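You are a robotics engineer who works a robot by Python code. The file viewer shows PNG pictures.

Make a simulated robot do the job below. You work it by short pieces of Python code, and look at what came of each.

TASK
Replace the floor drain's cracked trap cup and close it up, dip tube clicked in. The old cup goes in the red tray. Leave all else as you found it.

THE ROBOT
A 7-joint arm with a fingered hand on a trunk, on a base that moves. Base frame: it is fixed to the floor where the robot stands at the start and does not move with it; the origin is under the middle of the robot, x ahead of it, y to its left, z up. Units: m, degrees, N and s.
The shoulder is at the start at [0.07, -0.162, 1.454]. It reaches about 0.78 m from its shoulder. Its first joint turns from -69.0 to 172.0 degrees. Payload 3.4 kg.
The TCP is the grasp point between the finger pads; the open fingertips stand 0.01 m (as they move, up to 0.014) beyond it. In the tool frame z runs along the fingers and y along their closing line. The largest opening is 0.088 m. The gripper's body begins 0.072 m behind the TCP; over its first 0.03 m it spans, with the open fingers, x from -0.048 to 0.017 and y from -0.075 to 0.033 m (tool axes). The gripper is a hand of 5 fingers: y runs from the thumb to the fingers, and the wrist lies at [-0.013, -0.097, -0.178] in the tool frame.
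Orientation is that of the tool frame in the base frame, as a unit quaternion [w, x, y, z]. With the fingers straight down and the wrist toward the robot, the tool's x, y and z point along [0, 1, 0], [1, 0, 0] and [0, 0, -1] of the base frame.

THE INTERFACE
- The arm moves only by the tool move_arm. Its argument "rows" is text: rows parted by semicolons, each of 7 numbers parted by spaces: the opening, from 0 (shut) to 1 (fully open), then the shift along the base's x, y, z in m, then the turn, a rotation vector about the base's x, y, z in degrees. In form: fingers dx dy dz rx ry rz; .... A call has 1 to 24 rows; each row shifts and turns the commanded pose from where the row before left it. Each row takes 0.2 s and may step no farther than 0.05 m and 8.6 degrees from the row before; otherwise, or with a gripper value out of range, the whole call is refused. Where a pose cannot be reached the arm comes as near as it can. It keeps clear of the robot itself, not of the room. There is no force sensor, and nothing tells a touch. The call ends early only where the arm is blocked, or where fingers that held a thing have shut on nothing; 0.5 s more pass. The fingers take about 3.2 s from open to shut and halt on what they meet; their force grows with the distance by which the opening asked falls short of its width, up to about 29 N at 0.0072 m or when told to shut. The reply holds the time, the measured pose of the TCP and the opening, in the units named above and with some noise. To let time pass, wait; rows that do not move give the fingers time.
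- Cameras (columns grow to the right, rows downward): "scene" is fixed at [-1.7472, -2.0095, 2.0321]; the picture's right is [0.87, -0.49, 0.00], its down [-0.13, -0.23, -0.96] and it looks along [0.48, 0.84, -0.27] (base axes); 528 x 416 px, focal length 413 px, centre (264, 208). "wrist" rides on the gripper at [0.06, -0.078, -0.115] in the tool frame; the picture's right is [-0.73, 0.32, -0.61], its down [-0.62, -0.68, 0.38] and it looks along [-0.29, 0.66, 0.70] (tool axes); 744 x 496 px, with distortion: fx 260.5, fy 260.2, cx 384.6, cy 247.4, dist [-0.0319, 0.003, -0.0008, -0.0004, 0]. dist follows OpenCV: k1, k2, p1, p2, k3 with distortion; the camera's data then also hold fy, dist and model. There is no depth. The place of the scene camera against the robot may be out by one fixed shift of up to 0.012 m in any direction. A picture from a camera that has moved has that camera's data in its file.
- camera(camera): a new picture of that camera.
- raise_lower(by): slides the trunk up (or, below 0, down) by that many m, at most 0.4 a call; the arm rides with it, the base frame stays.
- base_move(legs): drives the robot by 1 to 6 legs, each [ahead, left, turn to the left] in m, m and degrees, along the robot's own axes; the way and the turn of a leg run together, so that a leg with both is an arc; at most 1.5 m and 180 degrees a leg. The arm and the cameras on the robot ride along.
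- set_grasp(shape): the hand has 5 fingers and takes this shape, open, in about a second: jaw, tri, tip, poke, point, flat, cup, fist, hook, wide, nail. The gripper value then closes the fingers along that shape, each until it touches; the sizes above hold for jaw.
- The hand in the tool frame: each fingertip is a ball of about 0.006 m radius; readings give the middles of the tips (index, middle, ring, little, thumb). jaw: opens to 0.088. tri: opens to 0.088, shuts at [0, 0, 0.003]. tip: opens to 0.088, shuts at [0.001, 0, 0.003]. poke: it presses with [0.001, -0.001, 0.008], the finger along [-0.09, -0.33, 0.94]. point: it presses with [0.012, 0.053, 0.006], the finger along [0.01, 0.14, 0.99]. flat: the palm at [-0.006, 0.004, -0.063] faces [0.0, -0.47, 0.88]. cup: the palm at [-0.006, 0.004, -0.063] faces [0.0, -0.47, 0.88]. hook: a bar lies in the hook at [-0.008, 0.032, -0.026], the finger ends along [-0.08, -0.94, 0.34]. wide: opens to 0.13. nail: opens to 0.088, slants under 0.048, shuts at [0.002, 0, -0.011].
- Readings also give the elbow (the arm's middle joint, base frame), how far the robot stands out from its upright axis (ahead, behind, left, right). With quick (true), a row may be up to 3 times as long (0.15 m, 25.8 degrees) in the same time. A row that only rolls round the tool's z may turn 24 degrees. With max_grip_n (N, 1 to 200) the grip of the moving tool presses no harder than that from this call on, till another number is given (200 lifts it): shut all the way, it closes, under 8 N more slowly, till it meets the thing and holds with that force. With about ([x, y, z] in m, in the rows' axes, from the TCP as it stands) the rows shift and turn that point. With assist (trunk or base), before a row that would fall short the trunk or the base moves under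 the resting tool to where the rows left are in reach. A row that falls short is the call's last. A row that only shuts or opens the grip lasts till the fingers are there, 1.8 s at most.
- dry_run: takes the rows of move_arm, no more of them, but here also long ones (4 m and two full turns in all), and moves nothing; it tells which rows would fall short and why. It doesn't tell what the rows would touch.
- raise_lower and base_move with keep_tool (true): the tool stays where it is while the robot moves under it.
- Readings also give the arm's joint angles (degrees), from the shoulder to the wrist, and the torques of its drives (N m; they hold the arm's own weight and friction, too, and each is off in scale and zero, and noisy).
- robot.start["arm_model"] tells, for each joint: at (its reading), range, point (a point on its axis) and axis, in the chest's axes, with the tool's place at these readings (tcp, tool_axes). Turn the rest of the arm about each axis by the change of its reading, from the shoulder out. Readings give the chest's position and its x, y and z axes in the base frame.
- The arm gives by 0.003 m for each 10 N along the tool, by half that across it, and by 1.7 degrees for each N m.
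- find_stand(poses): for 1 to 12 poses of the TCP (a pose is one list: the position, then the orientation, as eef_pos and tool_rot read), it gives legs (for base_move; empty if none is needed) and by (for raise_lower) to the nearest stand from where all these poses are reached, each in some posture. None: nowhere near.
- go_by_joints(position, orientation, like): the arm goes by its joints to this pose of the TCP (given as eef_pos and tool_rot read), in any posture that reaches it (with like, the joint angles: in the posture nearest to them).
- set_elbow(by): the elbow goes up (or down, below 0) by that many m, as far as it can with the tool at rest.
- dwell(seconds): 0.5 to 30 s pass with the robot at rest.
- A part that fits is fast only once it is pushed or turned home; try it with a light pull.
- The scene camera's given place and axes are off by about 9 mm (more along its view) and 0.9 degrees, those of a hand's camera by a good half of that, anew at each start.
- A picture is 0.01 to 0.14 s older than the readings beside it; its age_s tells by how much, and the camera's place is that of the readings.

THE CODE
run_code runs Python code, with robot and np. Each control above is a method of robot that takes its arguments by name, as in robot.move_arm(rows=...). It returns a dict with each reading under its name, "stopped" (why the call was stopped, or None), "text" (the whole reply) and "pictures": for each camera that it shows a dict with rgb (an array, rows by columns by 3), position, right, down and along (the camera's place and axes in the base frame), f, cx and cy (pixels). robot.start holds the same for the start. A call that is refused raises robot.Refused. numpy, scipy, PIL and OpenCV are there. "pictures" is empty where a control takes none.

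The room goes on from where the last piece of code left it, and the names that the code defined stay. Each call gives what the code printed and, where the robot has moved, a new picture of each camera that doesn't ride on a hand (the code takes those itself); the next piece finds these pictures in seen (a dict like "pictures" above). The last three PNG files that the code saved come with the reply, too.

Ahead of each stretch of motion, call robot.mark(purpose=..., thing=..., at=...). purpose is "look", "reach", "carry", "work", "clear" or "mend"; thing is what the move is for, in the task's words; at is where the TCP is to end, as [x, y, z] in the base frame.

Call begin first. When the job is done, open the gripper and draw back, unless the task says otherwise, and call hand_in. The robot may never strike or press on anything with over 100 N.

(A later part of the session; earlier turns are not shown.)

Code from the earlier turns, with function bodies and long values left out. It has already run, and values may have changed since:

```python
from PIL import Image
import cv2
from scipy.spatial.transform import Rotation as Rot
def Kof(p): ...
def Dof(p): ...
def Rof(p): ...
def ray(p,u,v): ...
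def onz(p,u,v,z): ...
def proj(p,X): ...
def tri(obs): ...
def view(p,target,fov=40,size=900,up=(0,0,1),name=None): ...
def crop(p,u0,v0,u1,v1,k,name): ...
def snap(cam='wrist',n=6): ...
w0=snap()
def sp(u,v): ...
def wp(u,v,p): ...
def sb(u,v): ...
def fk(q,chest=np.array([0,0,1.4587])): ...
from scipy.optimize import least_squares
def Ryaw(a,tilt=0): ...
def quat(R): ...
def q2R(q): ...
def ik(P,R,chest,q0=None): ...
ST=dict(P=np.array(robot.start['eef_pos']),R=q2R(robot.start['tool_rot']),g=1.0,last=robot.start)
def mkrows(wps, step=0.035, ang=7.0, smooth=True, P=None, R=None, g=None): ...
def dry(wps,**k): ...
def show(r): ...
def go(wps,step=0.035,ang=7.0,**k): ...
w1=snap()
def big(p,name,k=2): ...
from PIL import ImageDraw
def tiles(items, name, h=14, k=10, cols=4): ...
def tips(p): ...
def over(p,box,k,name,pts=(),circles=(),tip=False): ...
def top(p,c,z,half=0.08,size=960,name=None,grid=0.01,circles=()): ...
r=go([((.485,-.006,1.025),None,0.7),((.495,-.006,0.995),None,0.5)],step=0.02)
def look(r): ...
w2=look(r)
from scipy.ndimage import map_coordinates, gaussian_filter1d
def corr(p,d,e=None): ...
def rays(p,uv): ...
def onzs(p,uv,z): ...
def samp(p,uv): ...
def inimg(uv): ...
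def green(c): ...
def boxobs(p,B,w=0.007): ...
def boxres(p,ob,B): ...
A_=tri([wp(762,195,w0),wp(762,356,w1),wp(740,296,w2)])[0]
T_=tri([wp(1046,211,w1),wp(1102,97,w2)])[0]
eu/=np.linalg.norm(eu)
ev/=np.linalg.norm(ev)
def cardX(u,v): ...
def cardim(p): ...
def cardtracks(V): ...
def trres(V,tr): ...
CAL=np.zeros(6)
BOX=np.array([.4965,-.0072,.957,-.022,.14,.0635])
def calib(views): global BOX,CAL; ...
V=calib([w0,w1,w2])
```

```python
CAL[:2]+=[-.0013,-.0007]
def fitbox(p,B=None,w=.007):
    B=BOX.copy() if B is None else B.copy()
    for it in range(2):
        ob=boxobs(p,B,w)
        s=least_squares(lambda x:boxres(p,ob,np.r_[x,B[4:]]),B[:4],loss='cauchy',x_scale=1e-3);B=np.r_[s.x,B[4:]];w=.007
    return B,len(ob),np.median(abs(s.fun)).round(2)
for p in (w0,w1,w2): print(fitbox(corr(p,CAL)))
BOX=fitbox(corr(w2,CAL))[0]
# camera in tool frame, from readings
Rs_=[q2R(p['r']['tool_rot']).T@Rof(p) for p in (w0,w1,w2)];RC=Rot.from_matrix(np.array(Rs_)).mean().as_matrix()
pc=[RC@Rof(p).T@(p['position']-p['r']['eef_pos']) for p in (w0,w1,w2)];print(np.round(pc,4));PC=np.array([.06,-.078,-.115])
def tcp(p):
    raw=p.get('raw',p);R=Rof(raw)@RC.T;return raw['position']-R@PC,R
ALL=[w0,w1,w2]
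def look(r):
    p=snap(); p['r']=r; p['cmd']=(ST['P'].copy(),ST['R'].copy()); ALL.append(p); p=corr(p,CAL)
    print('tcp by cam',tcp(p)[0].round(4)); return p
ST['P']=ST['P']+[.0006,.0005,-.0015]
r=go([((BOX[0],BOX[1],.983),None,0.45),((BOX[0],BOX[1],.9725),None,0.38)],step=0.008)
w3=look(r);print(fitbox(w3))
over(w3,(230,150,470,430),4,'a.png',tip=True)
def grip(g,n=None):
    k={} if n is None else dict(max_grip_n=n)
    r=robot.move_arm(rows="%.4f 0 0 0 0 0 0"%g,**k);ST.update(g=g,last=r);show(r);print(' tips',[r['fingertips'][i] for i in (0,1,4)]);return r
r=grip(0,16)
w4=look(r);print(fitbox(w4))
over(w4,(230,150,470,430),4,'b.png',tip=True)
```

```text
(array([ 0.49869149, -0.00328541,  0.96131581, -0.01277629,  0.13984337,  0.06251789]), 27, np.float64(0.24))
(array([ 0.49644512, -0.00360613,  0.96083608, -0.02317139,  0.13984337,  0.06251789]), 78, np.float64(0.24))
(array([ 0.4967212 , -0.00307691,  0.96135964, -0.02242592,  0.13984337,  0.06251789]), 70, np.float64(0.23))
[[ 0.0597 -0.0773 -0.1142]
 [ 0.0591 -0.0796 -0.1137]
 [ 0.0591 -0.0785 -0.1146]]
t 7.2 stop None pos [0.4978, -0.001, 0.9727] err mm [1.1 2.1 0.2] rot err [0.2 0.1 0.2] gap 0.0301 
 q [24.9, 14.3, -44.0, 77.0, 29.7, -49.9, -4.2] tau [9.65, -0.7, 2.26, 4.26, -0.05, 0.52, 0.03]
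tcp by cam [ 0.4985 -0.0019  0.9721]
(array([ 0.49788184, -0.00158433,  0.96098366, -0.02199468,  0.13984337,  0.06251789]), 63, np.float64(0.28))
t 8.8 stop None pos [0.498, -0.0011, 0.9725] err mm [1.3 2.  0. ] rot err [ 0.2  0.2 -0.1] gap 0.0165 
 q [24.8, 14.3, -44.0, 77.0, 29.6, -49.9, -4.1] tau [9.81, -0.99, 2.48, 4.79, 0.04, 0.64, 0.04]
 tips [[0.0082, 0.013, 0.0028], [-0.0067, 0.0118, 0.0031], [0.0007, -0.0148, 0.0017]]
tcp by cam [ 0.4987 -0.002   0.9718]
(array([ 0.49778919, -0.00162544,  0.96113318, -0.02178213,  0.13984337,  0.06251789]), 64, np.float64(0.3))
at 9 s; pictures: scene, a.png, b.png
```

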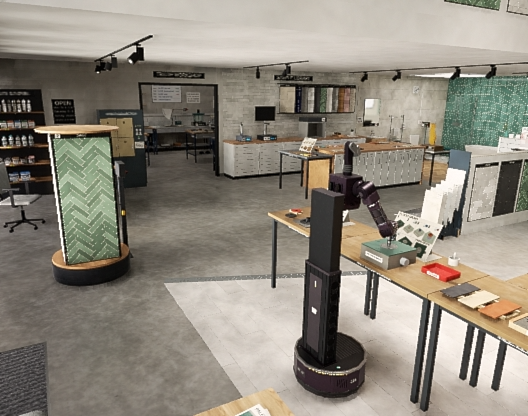

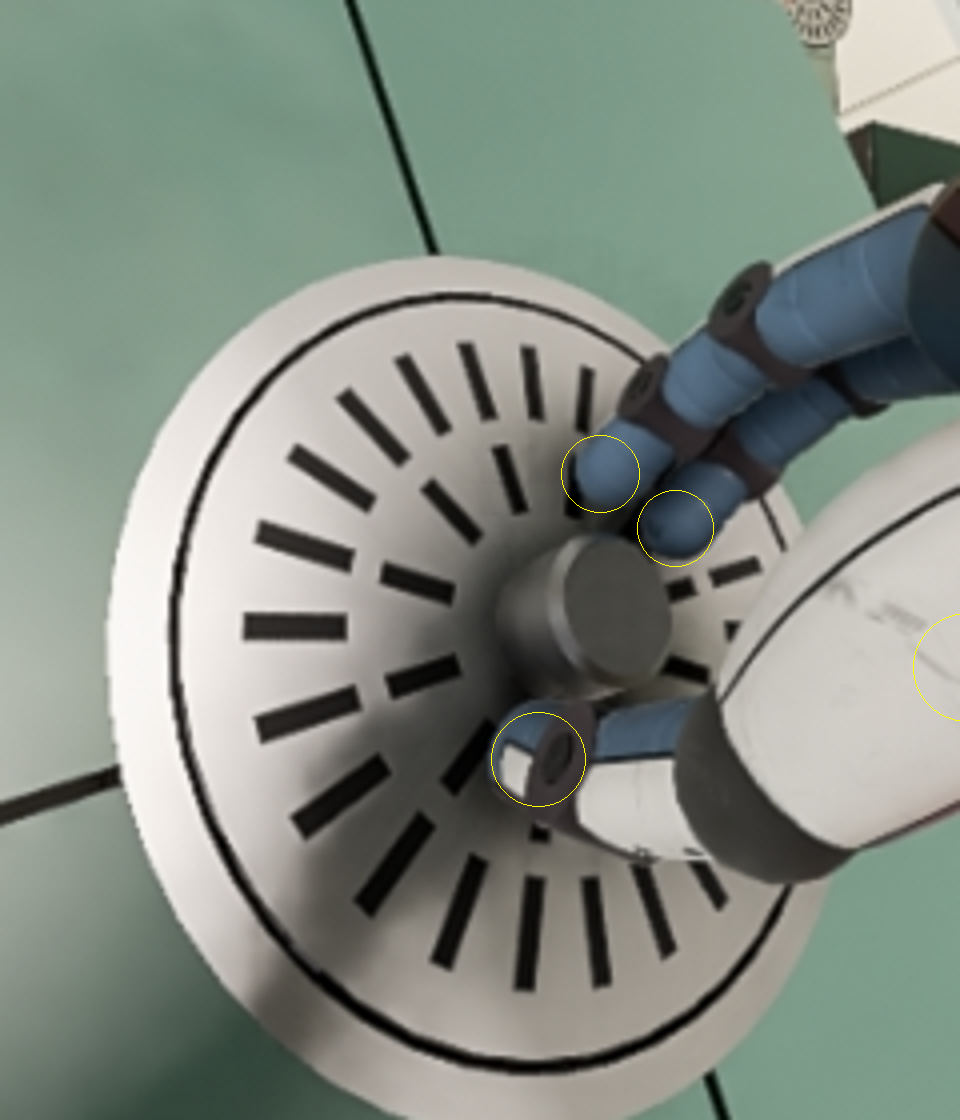

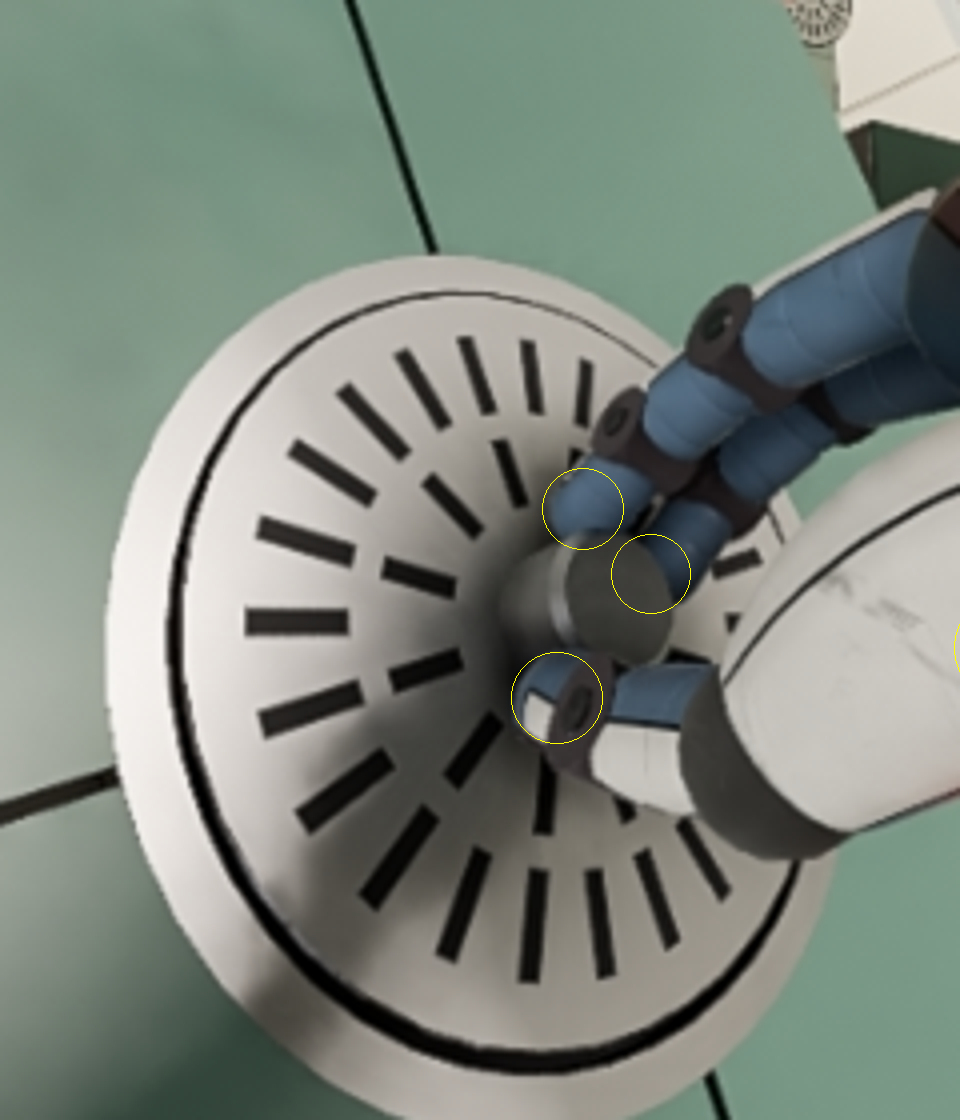

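```python
D=BOX[:2].copy(); ZT=BOX[2]
G_SPOT=np.array([.415,.082])
robot.mark(purpose='carry',thing='drain grate',at=[*G_SPOT,0.977])
r=go([((*D,.995),None,None)],step=0.008)
w5=look(r);print(fitbox(w5))
big(w5,'a.png')
crop(snap('scene',2),360,220,430,275,14,'b.png')
```

```text
t 9.8 stop None pos [0.4977, -0.0013, 0.9953] err mm [1.  1.8 0.3] rot err [ 0.   0.1 -0.1] gap 0.0134 
 q [25.2, 15.4, -43.4, 82.2, 29.2, -54.4, -2.2] tau [10.49, -0.9, 2.87, 4.82, 0.11, 0.63, 0.04]
tcp by cam [ 0.4981 -0.0035  0.9954]
(array([ 0.49728327, -0.00352195,  0.96148948, -0.02321756,  0.13984337,  0.06251789]), 62, np.float64(0.24))
at 10 s; pictures: scene, a.png, b.png
```

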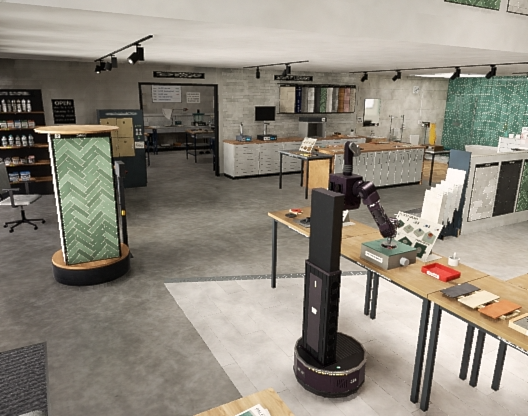

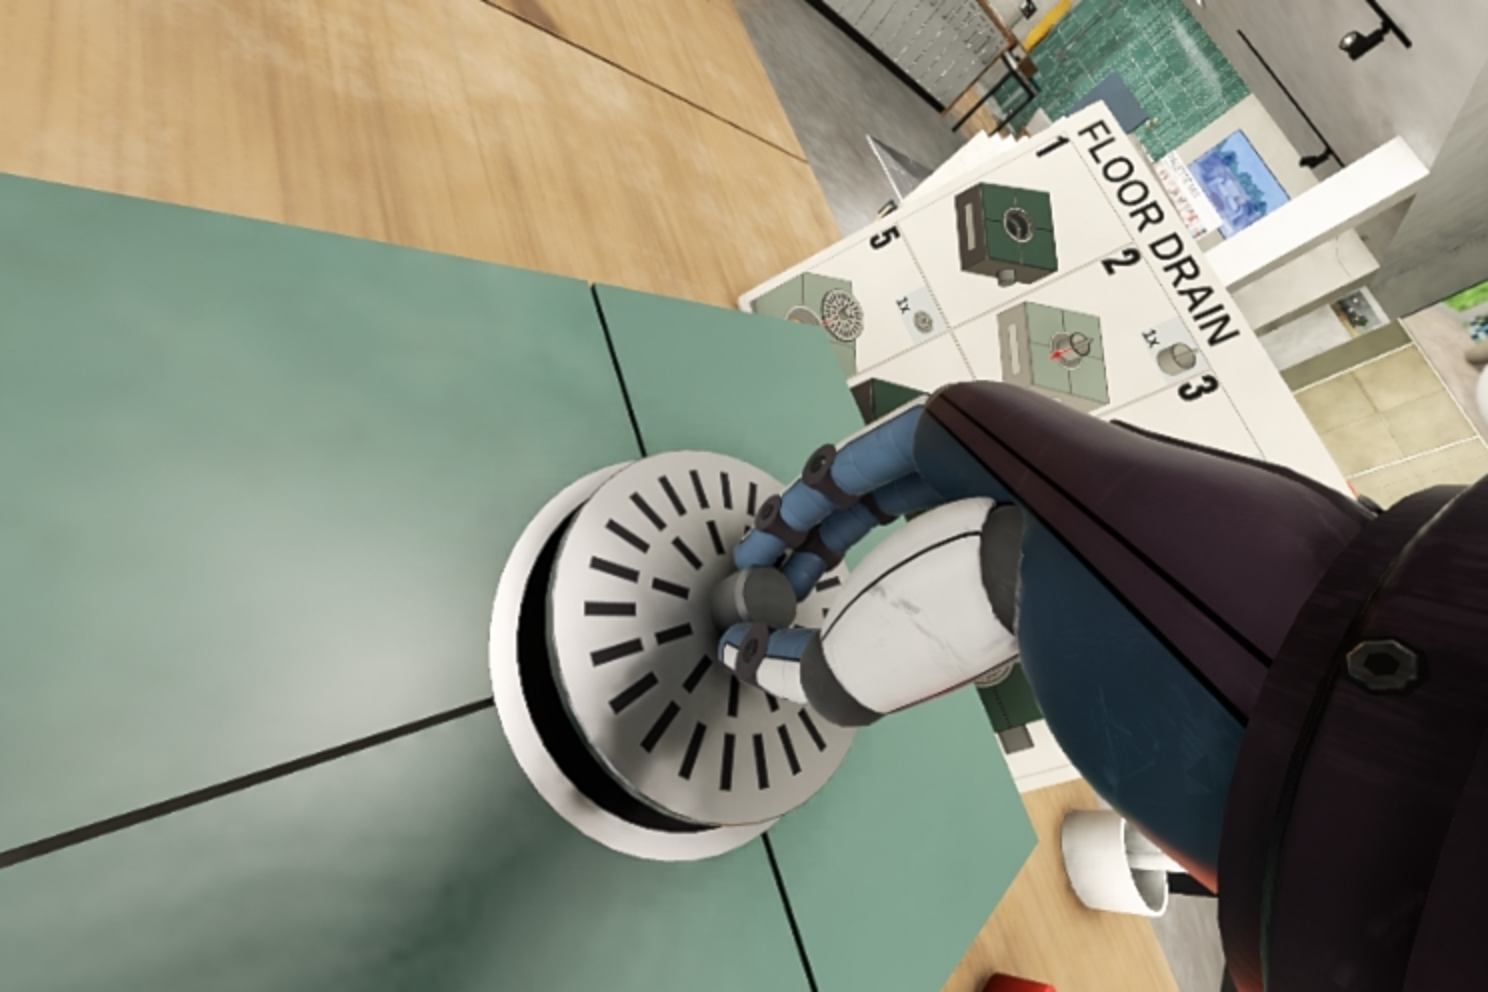

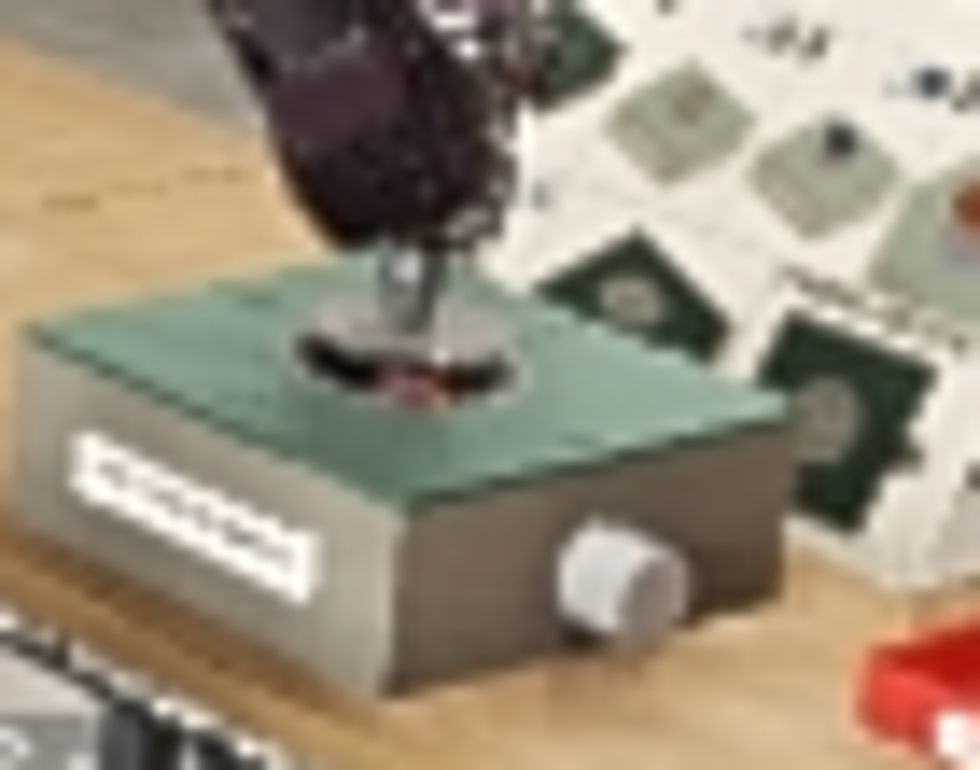

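```python
def slots(p,c,z,Rg=np.eye(3)):
    half=.06;size=600;a=top(p,c,z,half,size).astype(float);L=a.mean(2)
    bg=cv2.morphologyEx(L,cv2.MORPH_CLOSE,np.ones((31,31)));m=(L<.55*bg).astype(np.uint8)
    n,lab,st,cen=cv2.connectedComponentsWithStats(m);out=[]
    for i in range(1,n):
        y,x=np.nonzero(lab==i)
        if len(x)<400: continue
        ev_=np.sqrt(np.linalg.eigvalsh(np.cov(x,y))*12)*.2
        X=np.array([c[0]-(cen[i][1]-300)*.0002,c[1]-(cen[i][0]-300)*.0002,z]);rr=np.hypot(*(X[:2]-c[:2]))
        if 2.2<ev_[0]<3.8 and 11.8<ev_[1]<14.8 and .033<rr<.047: out.append(X)
    return np.array(out)
def gratefit(p,c,z):
    c=np.array(c[:2]);X=slots(p,c,z);uv=proj(p,X)
    s=least_squares(lambda x:np.hypot(X[:,0]-x[0],X[:,1]-x[1])-x[2],[*c,.04]);an=np.arctan2(X[:,1]-s.x[1],X[:,0]-s.x[0])
    ph=np.angle(np.exp(24j*an).mean())/24;k=np.round((an-ph)/(np.pi/12))*np.pi/12
    M=np.c_[np.cos(k),np.sin(k),0*k]*GR
    f=lambda x:(proj(p,x[:3]+Rot.from_rotvec(x[3:]).apply(M))-uv).ravel()
    t=least_squares(f,[*s.x[:2],z,0,0,ph],loss='cauchy',f_scale=.3,x_scale=1e-3)
    print('n',len(X),'r',s.x[2].round(4),'c',t.x[:3].round(4),'rot',np.degrees(t.x[3:]).round(1),'res',np.median(abs(t.fun)).round(2),'rel tcp',((t.x[:3]-tcp(p)[0])*1e3).round(1));return t.x
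GR=.0405
for p,z in [(corr(w2,CAL),ZT),(w3,ZT),(w4,ZT),(w5,ZT+.023)]: gratefit(p,D,z)
print(r['fingertips'])
dry([((*G_SPOT,.992),None,None),((*G_SPOT,.977),None,None)])
crop(w5,230,210,450,440,5,'a.png')
```

```text
n 18 r 0.0405 c [ 0.4969 -0.003   0.9614] rot [ 0.1  0.1 -1.2] res 0.03 rel tcp [  1.3   2.8 -31.8]
n 15 r 0.0404 c [ 0.4979 -0.0016  0.9613] rot [ 0.1  0.4 -1.2] res 0.06 rel tcp [ -0.6   0.3 -10.8]
n 17 r 0.0405 c [ 0.4985 -0.0008  0.9614] rot [ 0.1  0.2 -0.7] res 0.05 rel tcp [ -0.2   1.1 -10.4]
n 17 r 0.0403 c [ 0.4985 -0.0024  0.9843] rot [-1.1  0.6 -1.5] res 0.04 rel tcp [  0.4   1.  -11. ]
[[0.0087, 0.0134, 0.0036], [-0.0072, 0.0132, 0.0028], [-0.0213, -0.0046, -0.0555], [-0.0307, -0.0053, -0.0606], [-0.0005, -0.0143, 0.0017]]
4 every row is in reach
at 10 s; pictures: scene, a.png
```

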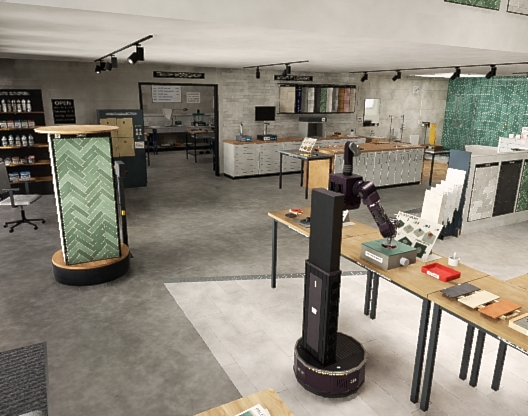

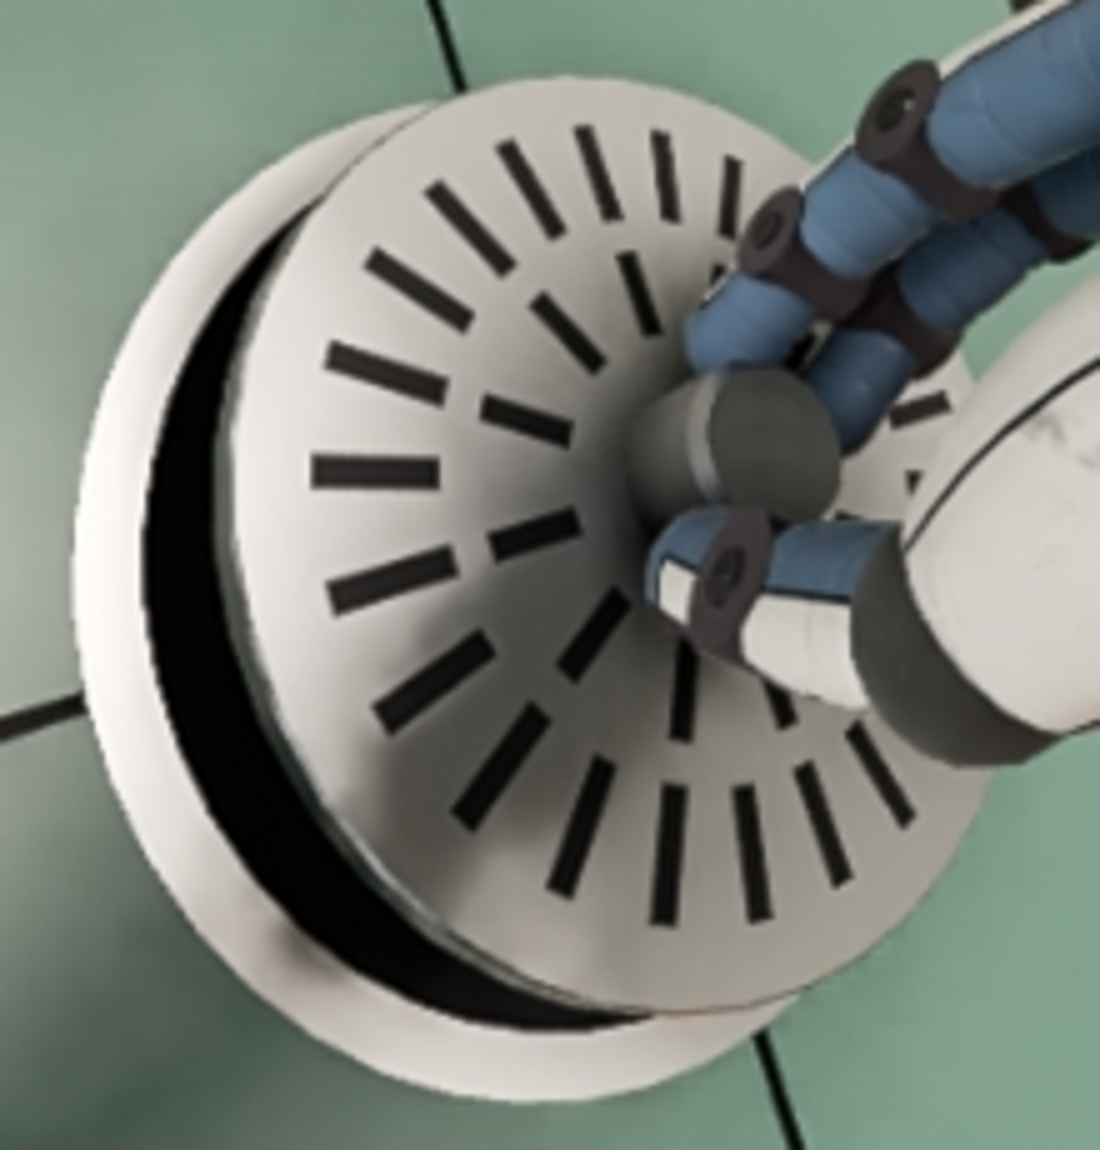

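```python
r=go([((G_SPOT[0]+.005,G_SPOT[1]-.005,.992),None,None),((*G_SPOT,.984),None,None)],step=.025)
r=go([((*G_SPOT,.9775),None,None)],step=.004)
w6=look(r);print(fitbox(w6));gratefit(w6,G_SPOT,ZT+.005)
big(w6,'a.png')
top(w6,D,ZT-.02,name='b.png');
```

```text
t 11.3 stop None pos [0.4157, 0.083, 0.9852] err mm [0.7 1.  1.2] rot err [ 0.   0.1 -0.1] gap 0.0139 
 q [15.2, 7.2, -48.5, 91.0, 10.4, -59.2, 9.7] tau [7.96, -2.61, 1.77, 5.39, 0.0, 0.67, 0.0]
t 12.3 stop None pos [0.4151, 0.0838, 0.9789] err mm [0.1 1.8 1.4] rot err [0.  0.1 0.2] gap 0.0144 
 q [15.1, 7.0, -48.6, 89.4, 10.3, -57.6, 9.5] tau [6.66, -2.72, 1.4, 5.19, -0.01, 0.51, 0.06]
tcp by cam [0.4156 0.0829 0.9783]
(array([ 0.49736966, -0.00285745,  0.96123083, -0.024785  ,  0.13984337,  0.06251789]), 22, np.float64(0.41))
n 17 r 0.0408 c [0.4163 0.0835 0.9675] rot [ 0.2  0.3 -4. ] res 0.07 rel tcp [  0.7   0.6 -10.8]
at 12 s; pictures: scene, a.png, b.png
```

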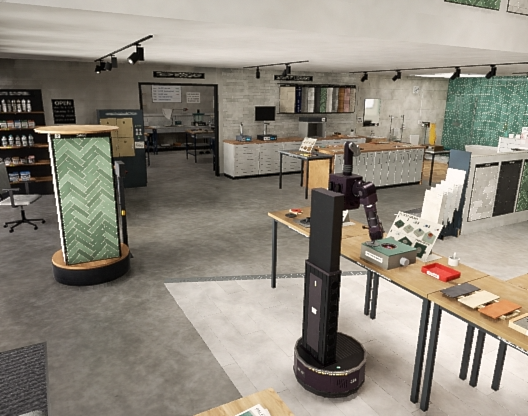

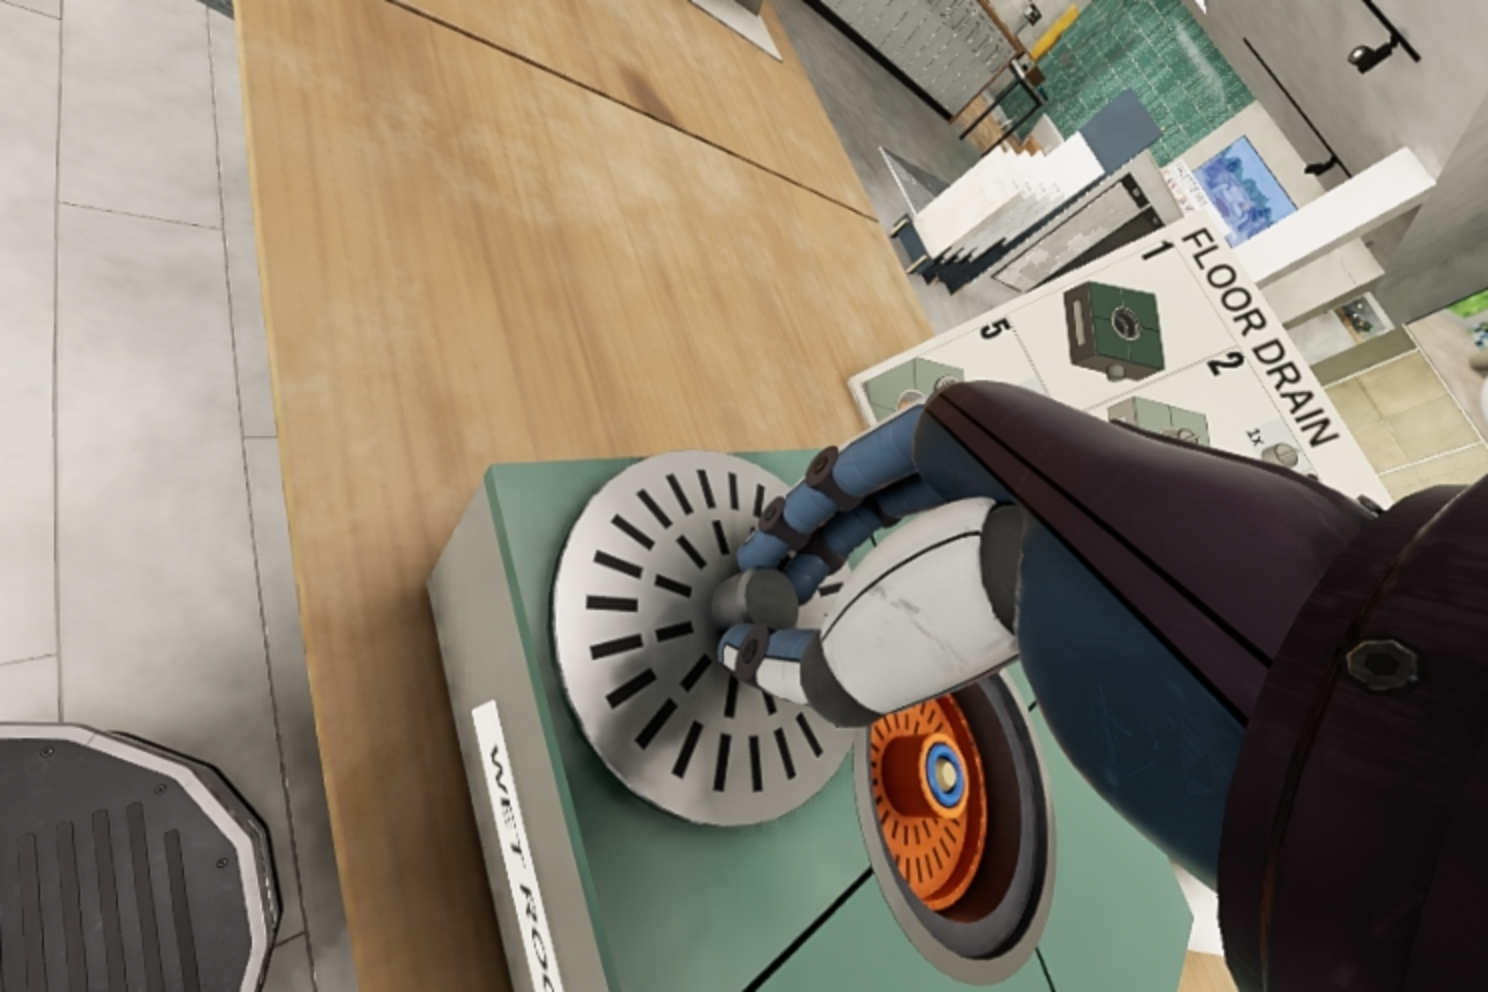

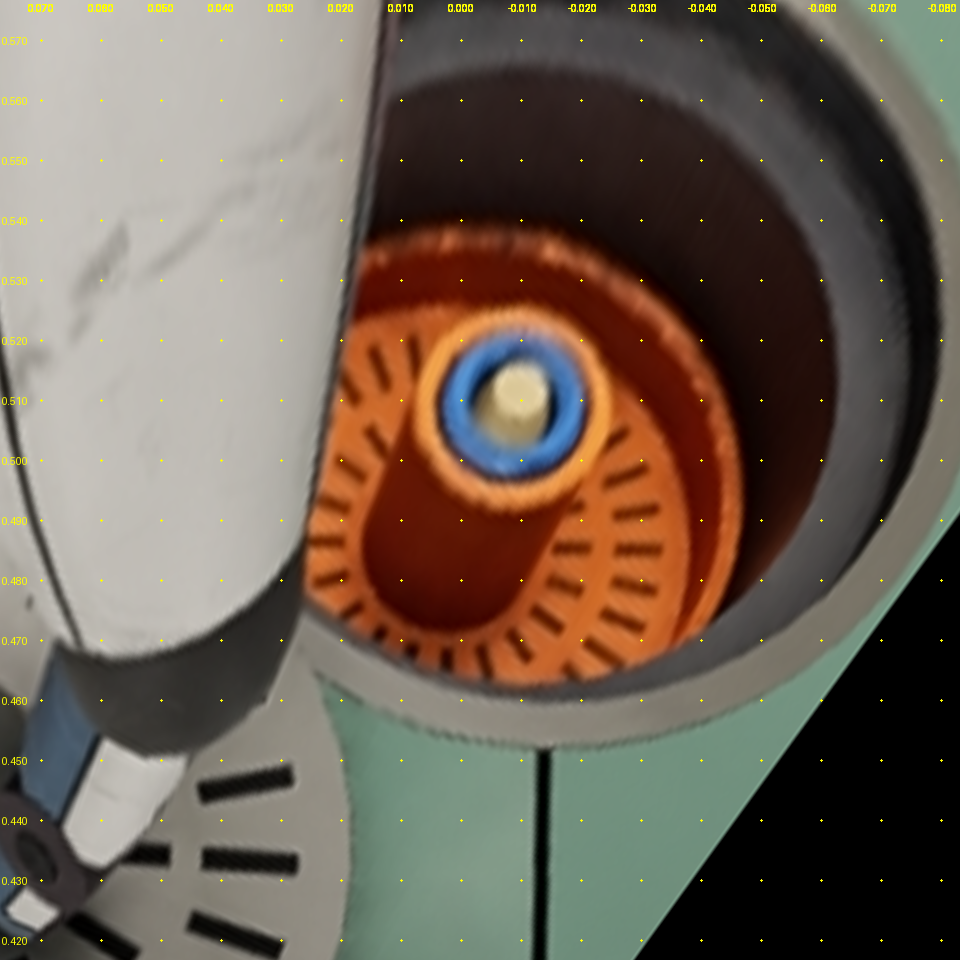

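```python
robot.mark(purpose='clear',thing='drain grate',at=[*G_SPOT,1.0])
r=grip(.40)
r=go([((*G_SPOT,1.0),None,.48)],step=.012)
w7=look(r);print(fitbox(w7));G7=gratefit(w7,G_SPOT,ZT+.006)
robot.mark(purpose='reach',thing='strainer',at=[*D,.945])
r=go([((D[0]-.01,D[1]+.01,.995),None,.5),((*D,.975),None,.5)],step=.03)
w8=look(r);B8=fitbox(w8);print(B8);c=B8[0]
over(w8,(230,180,470,430),4,'a.png',tip=True,circles=[(c[0],c[1],c[2]-.011,.0155),(c[0],c[1],c[2]-.031,.0155),(c[0],c[1],c[2]-.024,.047),(c[0],c[1],c[2]-.006,.049)])
top(w8,D,ZT-.011,name='b.png');
```

```text
t 13.8 stop None pos [0.4149, 0.0838, 0.979] err mm [-0.1  1.8  1.5] rot err [0.  0.  0.2] gap 0.0349 
 q [15.1, 7.0, -48.6, 89.5, 10.3, -57.7, 9.5] tau [6.85, -2.43, 1.43, 4.76, -0.09, 0.46, 0.04]
 tips [[0.0066, 0.0236, 0.0045], [-0.0082, 0.0237, 0.0031], [-0.0008, -0.0246, 0.0033]]
t 14.7 stop None pos [0.4147, 0.0831, 1.0017] err mm [-0.3  1.1  1.7] rot err [0.  0.  0.2] gap 0.0408 
 q [15.4, 7.6, -48.1, 94.4, 10.7, -62.4, 9.9] tau [6.39, -1.96, 1.61, 4.86, -0.03, 0.4, 0.05]
tcp by cam [0.4141 0.0822 1.0002]
(array([ 0.49647673, -0.0026636 ,  0.96053652, -0.02343406,  0.13984337,  0.06251789]), 35, np.float64(0.34))
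n 19 r 0.0403 c [0.4157 0.0837 0.9668] rot [ 0.1  0.1 -3.9] res 0.05 rel tcp [  1.6   1.4 -33.4]
t 16.2 stop None pos [0.4973, -0.0044, 0.9756] err mm [ 0.6 -1.3  0.6] rot err [0.1 0.2 0.2] gap 0.0433 
 q [24.5, 14.7, -43.5, 78.2, 29.7, -50.9, -4.2] tau [9.24, -0.7, 2.26, 4.29, -0.09, 0.55, 0.04]
tcp by cam [ 0.4971 -0.0054  0.9749]
(array([ 0.49750053, -0.00360196,  0.96049529, -0.02599683,  0.13984337,  0.06251789]), 60, np.float64(0.24))
at 16 s; pictures: scene, a.png, b.png
```

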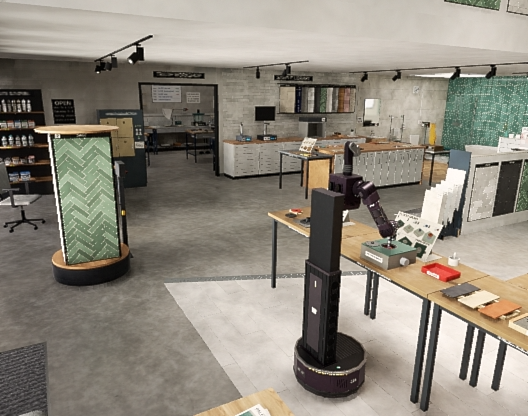

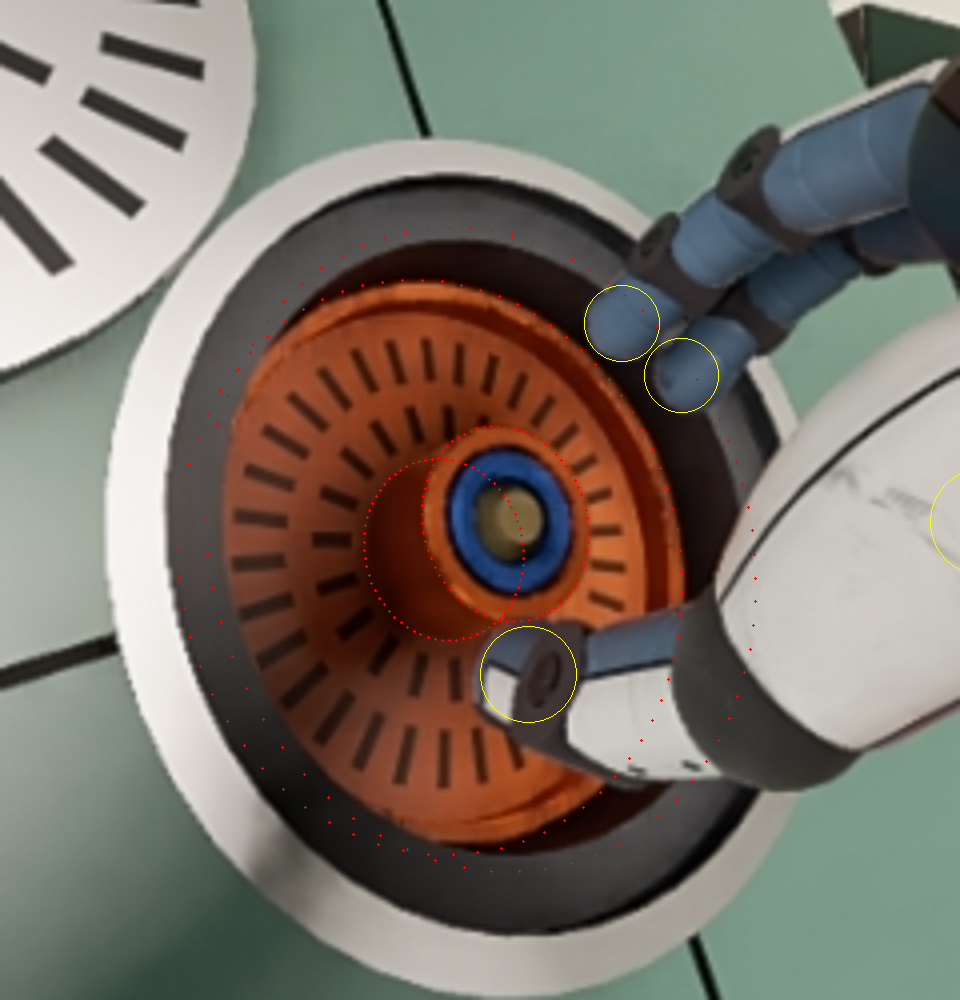

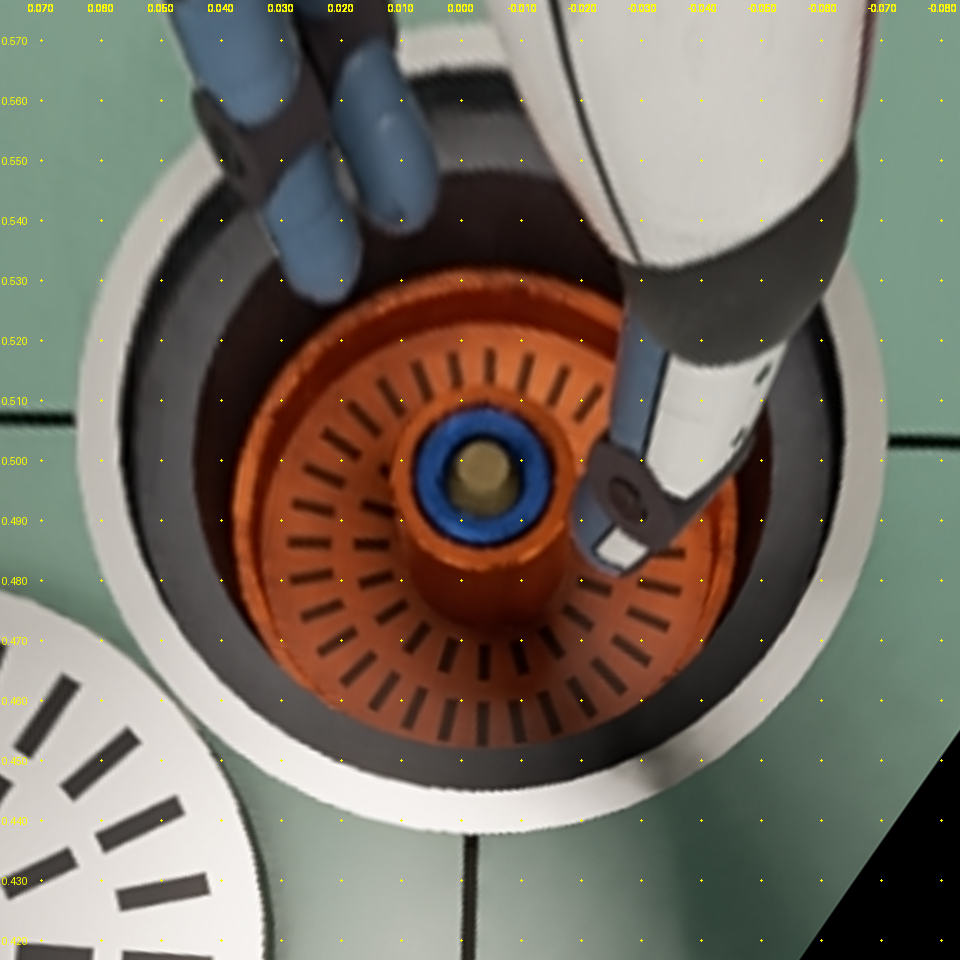

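```python
def anchor(p,setp=True):
    B,n,res=fitbox(p);e=np.r_[BOX[:3]-B[:3],0,0,0];q=corr(p,CAL,e);q['tcp']=tcp(p)[0]+e[:3]
    print('anchor n',n,'res',res,'shift',(e[:3]*1e3).round(1),'yaw',np.degrees(B[3]-BOX[3]).round(2),'tcp',q['tcp'].round(4),'rel drain',((q['tcp']-BOX[:3])*1e3).round(1),'vs cmd',((q['tcp']-ST['P'])*1e3).round(1))
    if setp: ST['P']=q['tcp'].copy()
    return q
w8=anchor(w8)
DG=D-[.0005,.0007]
r=go([((*DG,.958),None,.5),((*DG,.9455),None,.46)],step=.01)
r=grip(0,12)
w9=anchor(look(r),False)
over(w9,(230,150,470,430),4,'a.png',tip=True)
```

```text
anchor n 60 res 0.24 shift [-0.8  0.5  0.9] yaw -0.2 tcp [ 0.4963 -0.0048  0.9758] rel drain [-0.4 -1.8 14.4] vs cmd [-0.4 -1.8  0.8]
t 17.4 stop None pos [0.4964, -0.0017, 0.9448] err mm [ 0.2  2.1 -0.7] rot err [0.  0.1 0.2] gap 0.0404 
 q [24.3, 12.6, -44.4, 70.5, 30.1, -44.6, -7.0] tau [9.67, -0.72, 2.19, 4.2, 0.08, 0.55, -0.01]
t 19.0 stop None pos [0.4969, -0.0019, 0.945] err mm [ 0.7  1.9 -0.5] rot err [0.2 0.2 0.1] gap 0.0237 
 q [24.4, 12.6, -44.3, 70.5, 30.2, -44.6, -7.0] tau [8.89, -0.39, 2.13, 4.3, 0.02, 0.47, 0.03]
 tips [[0.0069, 0.0172, 0.0026], [-0.0078, 0.0182, 0.0033], [0.0006, -0.0189, 0.002]]
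tcp by cam [ 0.4962 -0.0034  0.9453]
anchor n 55 res 0.31 shift [-0.4  0.3 -0.4] yaw 0.02 tcp [ 0.4959 -0.0031  0.9448] rel drain [ -0.9  -0.  -16.5] vs cmd [-0.4  0.7 -0.7]
at 19 s; pictures: scene, a.png
```

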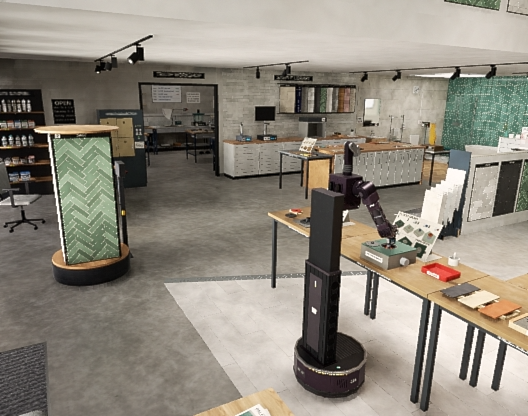

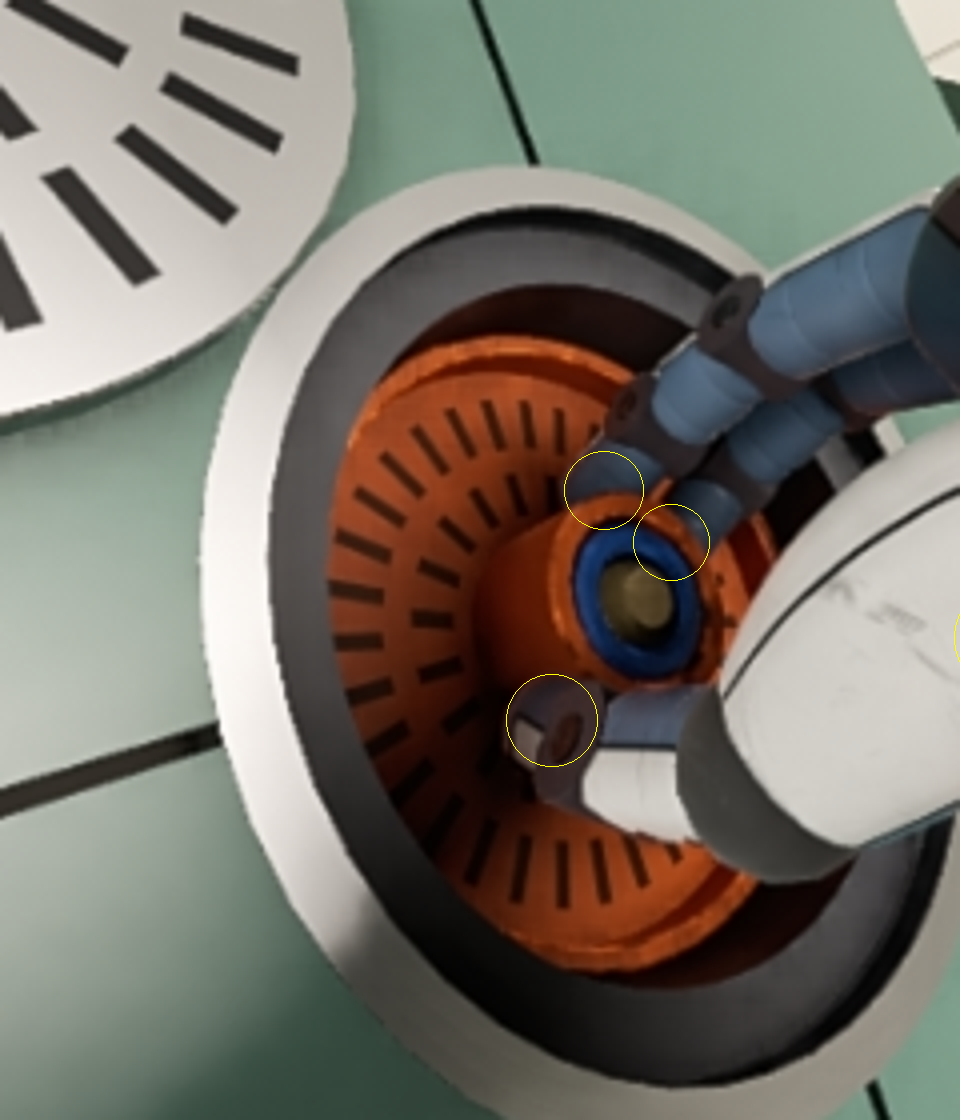

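```python
S_SPOT=np.array([.582,-.092])
robot.mark(purpose='carry',thing='strainer',at=[*S_SPOT,.98])
r=go([((*DG,.998),None,None)],step=.009)
w10=anchor(look(r),False)
over(w10,(230,150,470,430),4,'a.png',tip=True)
crop(snap('scene',2),360,220,430,275,14,'b.png')
dry([((*S_SPOT,.995),Ryaw(30),None),((*S_SPOT,.98),None,None)]);
```

```text
t 20.6 stop None pos [0.4957, -0.0021, 0.997] err mm [-0.5  1.7 -1. ] rot err [0.2 0.1 0.2] gap 0.0241 
 q [24.9, 15.4, -42.9, 82.9, 29.0, -55.0, -2.3] tau [8.78, 0.21, 2.62, 4.55, 0.09, 0.42, 0.04]
tcp by cam [ 0.4973 -0.0038  0.9974]
anchor n 54 res 0.2 shift [-0.4  0.8  0.2] yaw -0.01 tcp [ 0.4968 -0.003   0.9976] rel drain [ 0.1  0.  36.3] vs cmd [ 0.6  0.7 -0.4]
4 every row is in reach
at 21 s; pictures: scene, a.png, b.png
```

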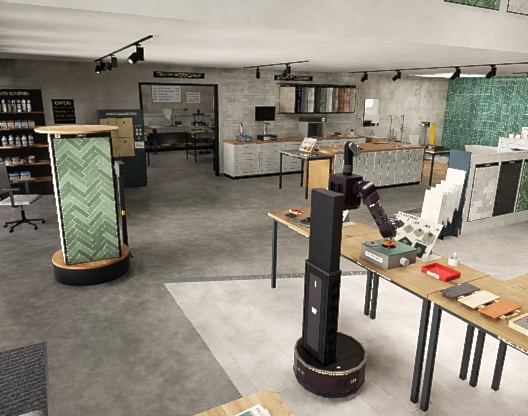

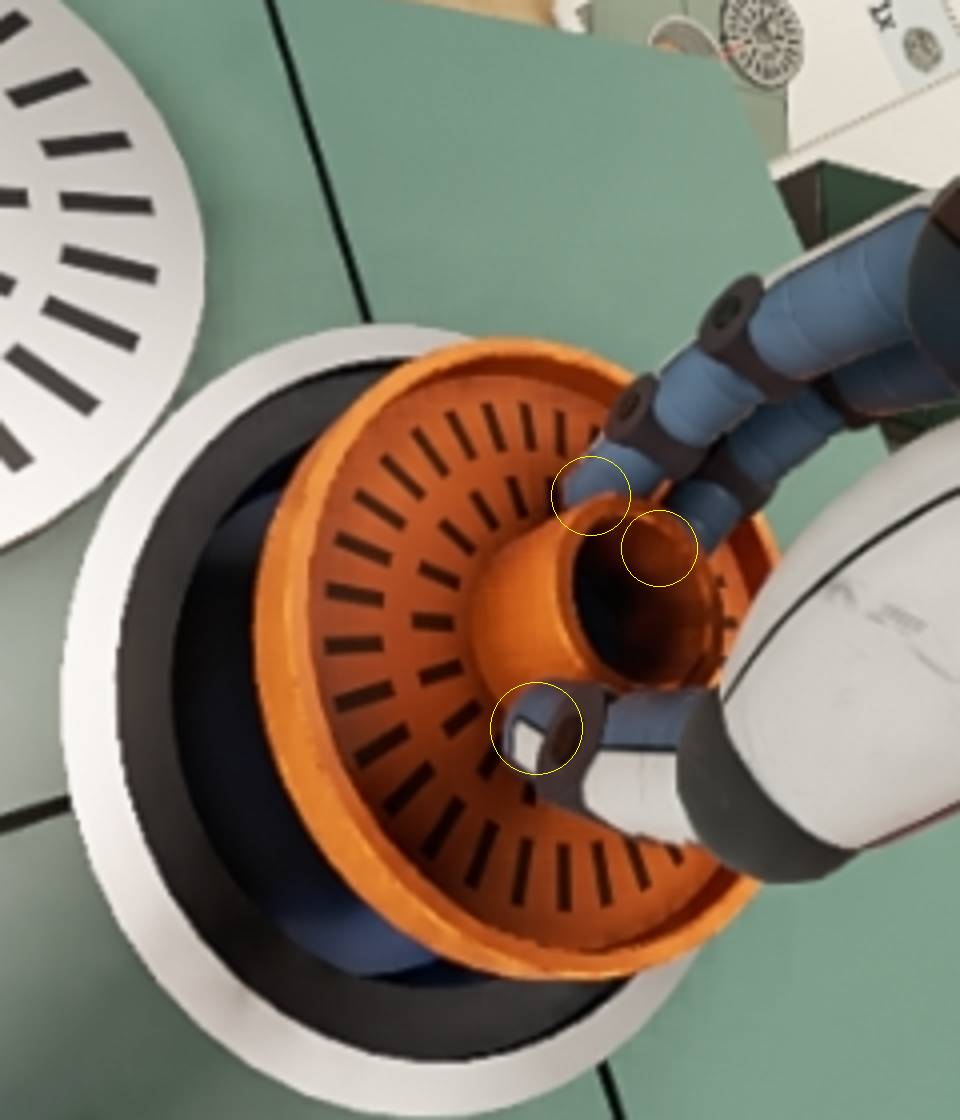

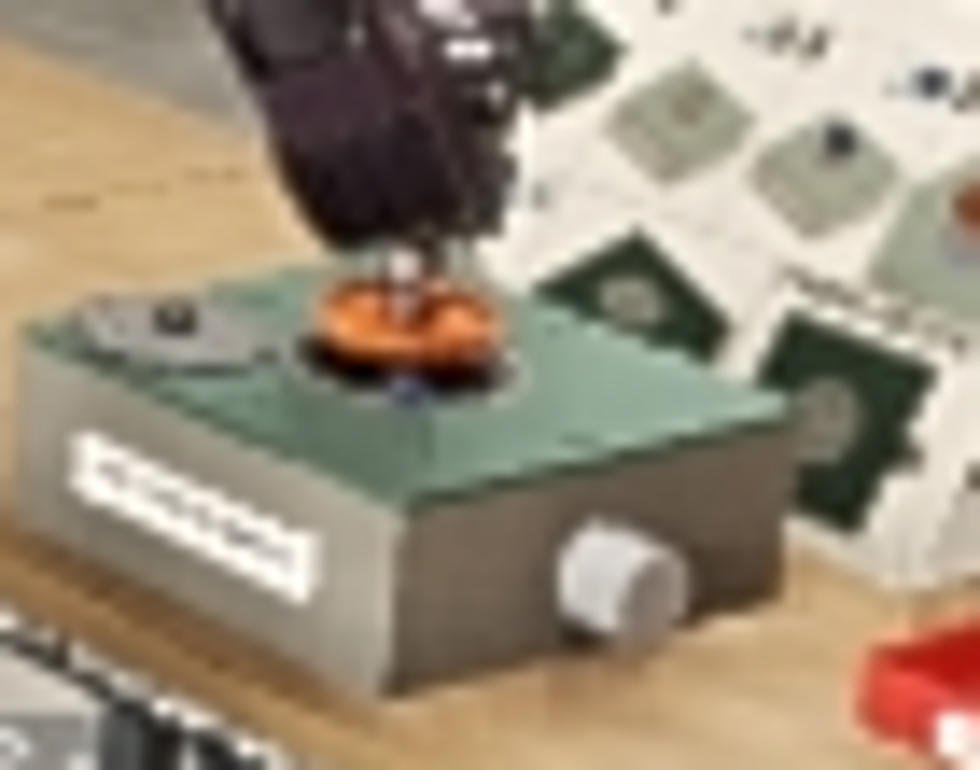

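```python
t=w10['tcp'];c=t[:2]+[.0003,0]
over(w10,(280,220,440,410),6,'a.png',circles=[(*c,t[2]-.0075,.0465),(*c,t[2]-.0175,.0465,'cyan'),(*c,t[2]+.0055,.0155),(*c,t[2]-.0145,.0155)])
```

```text
at 21 s; pictures: a.png
```

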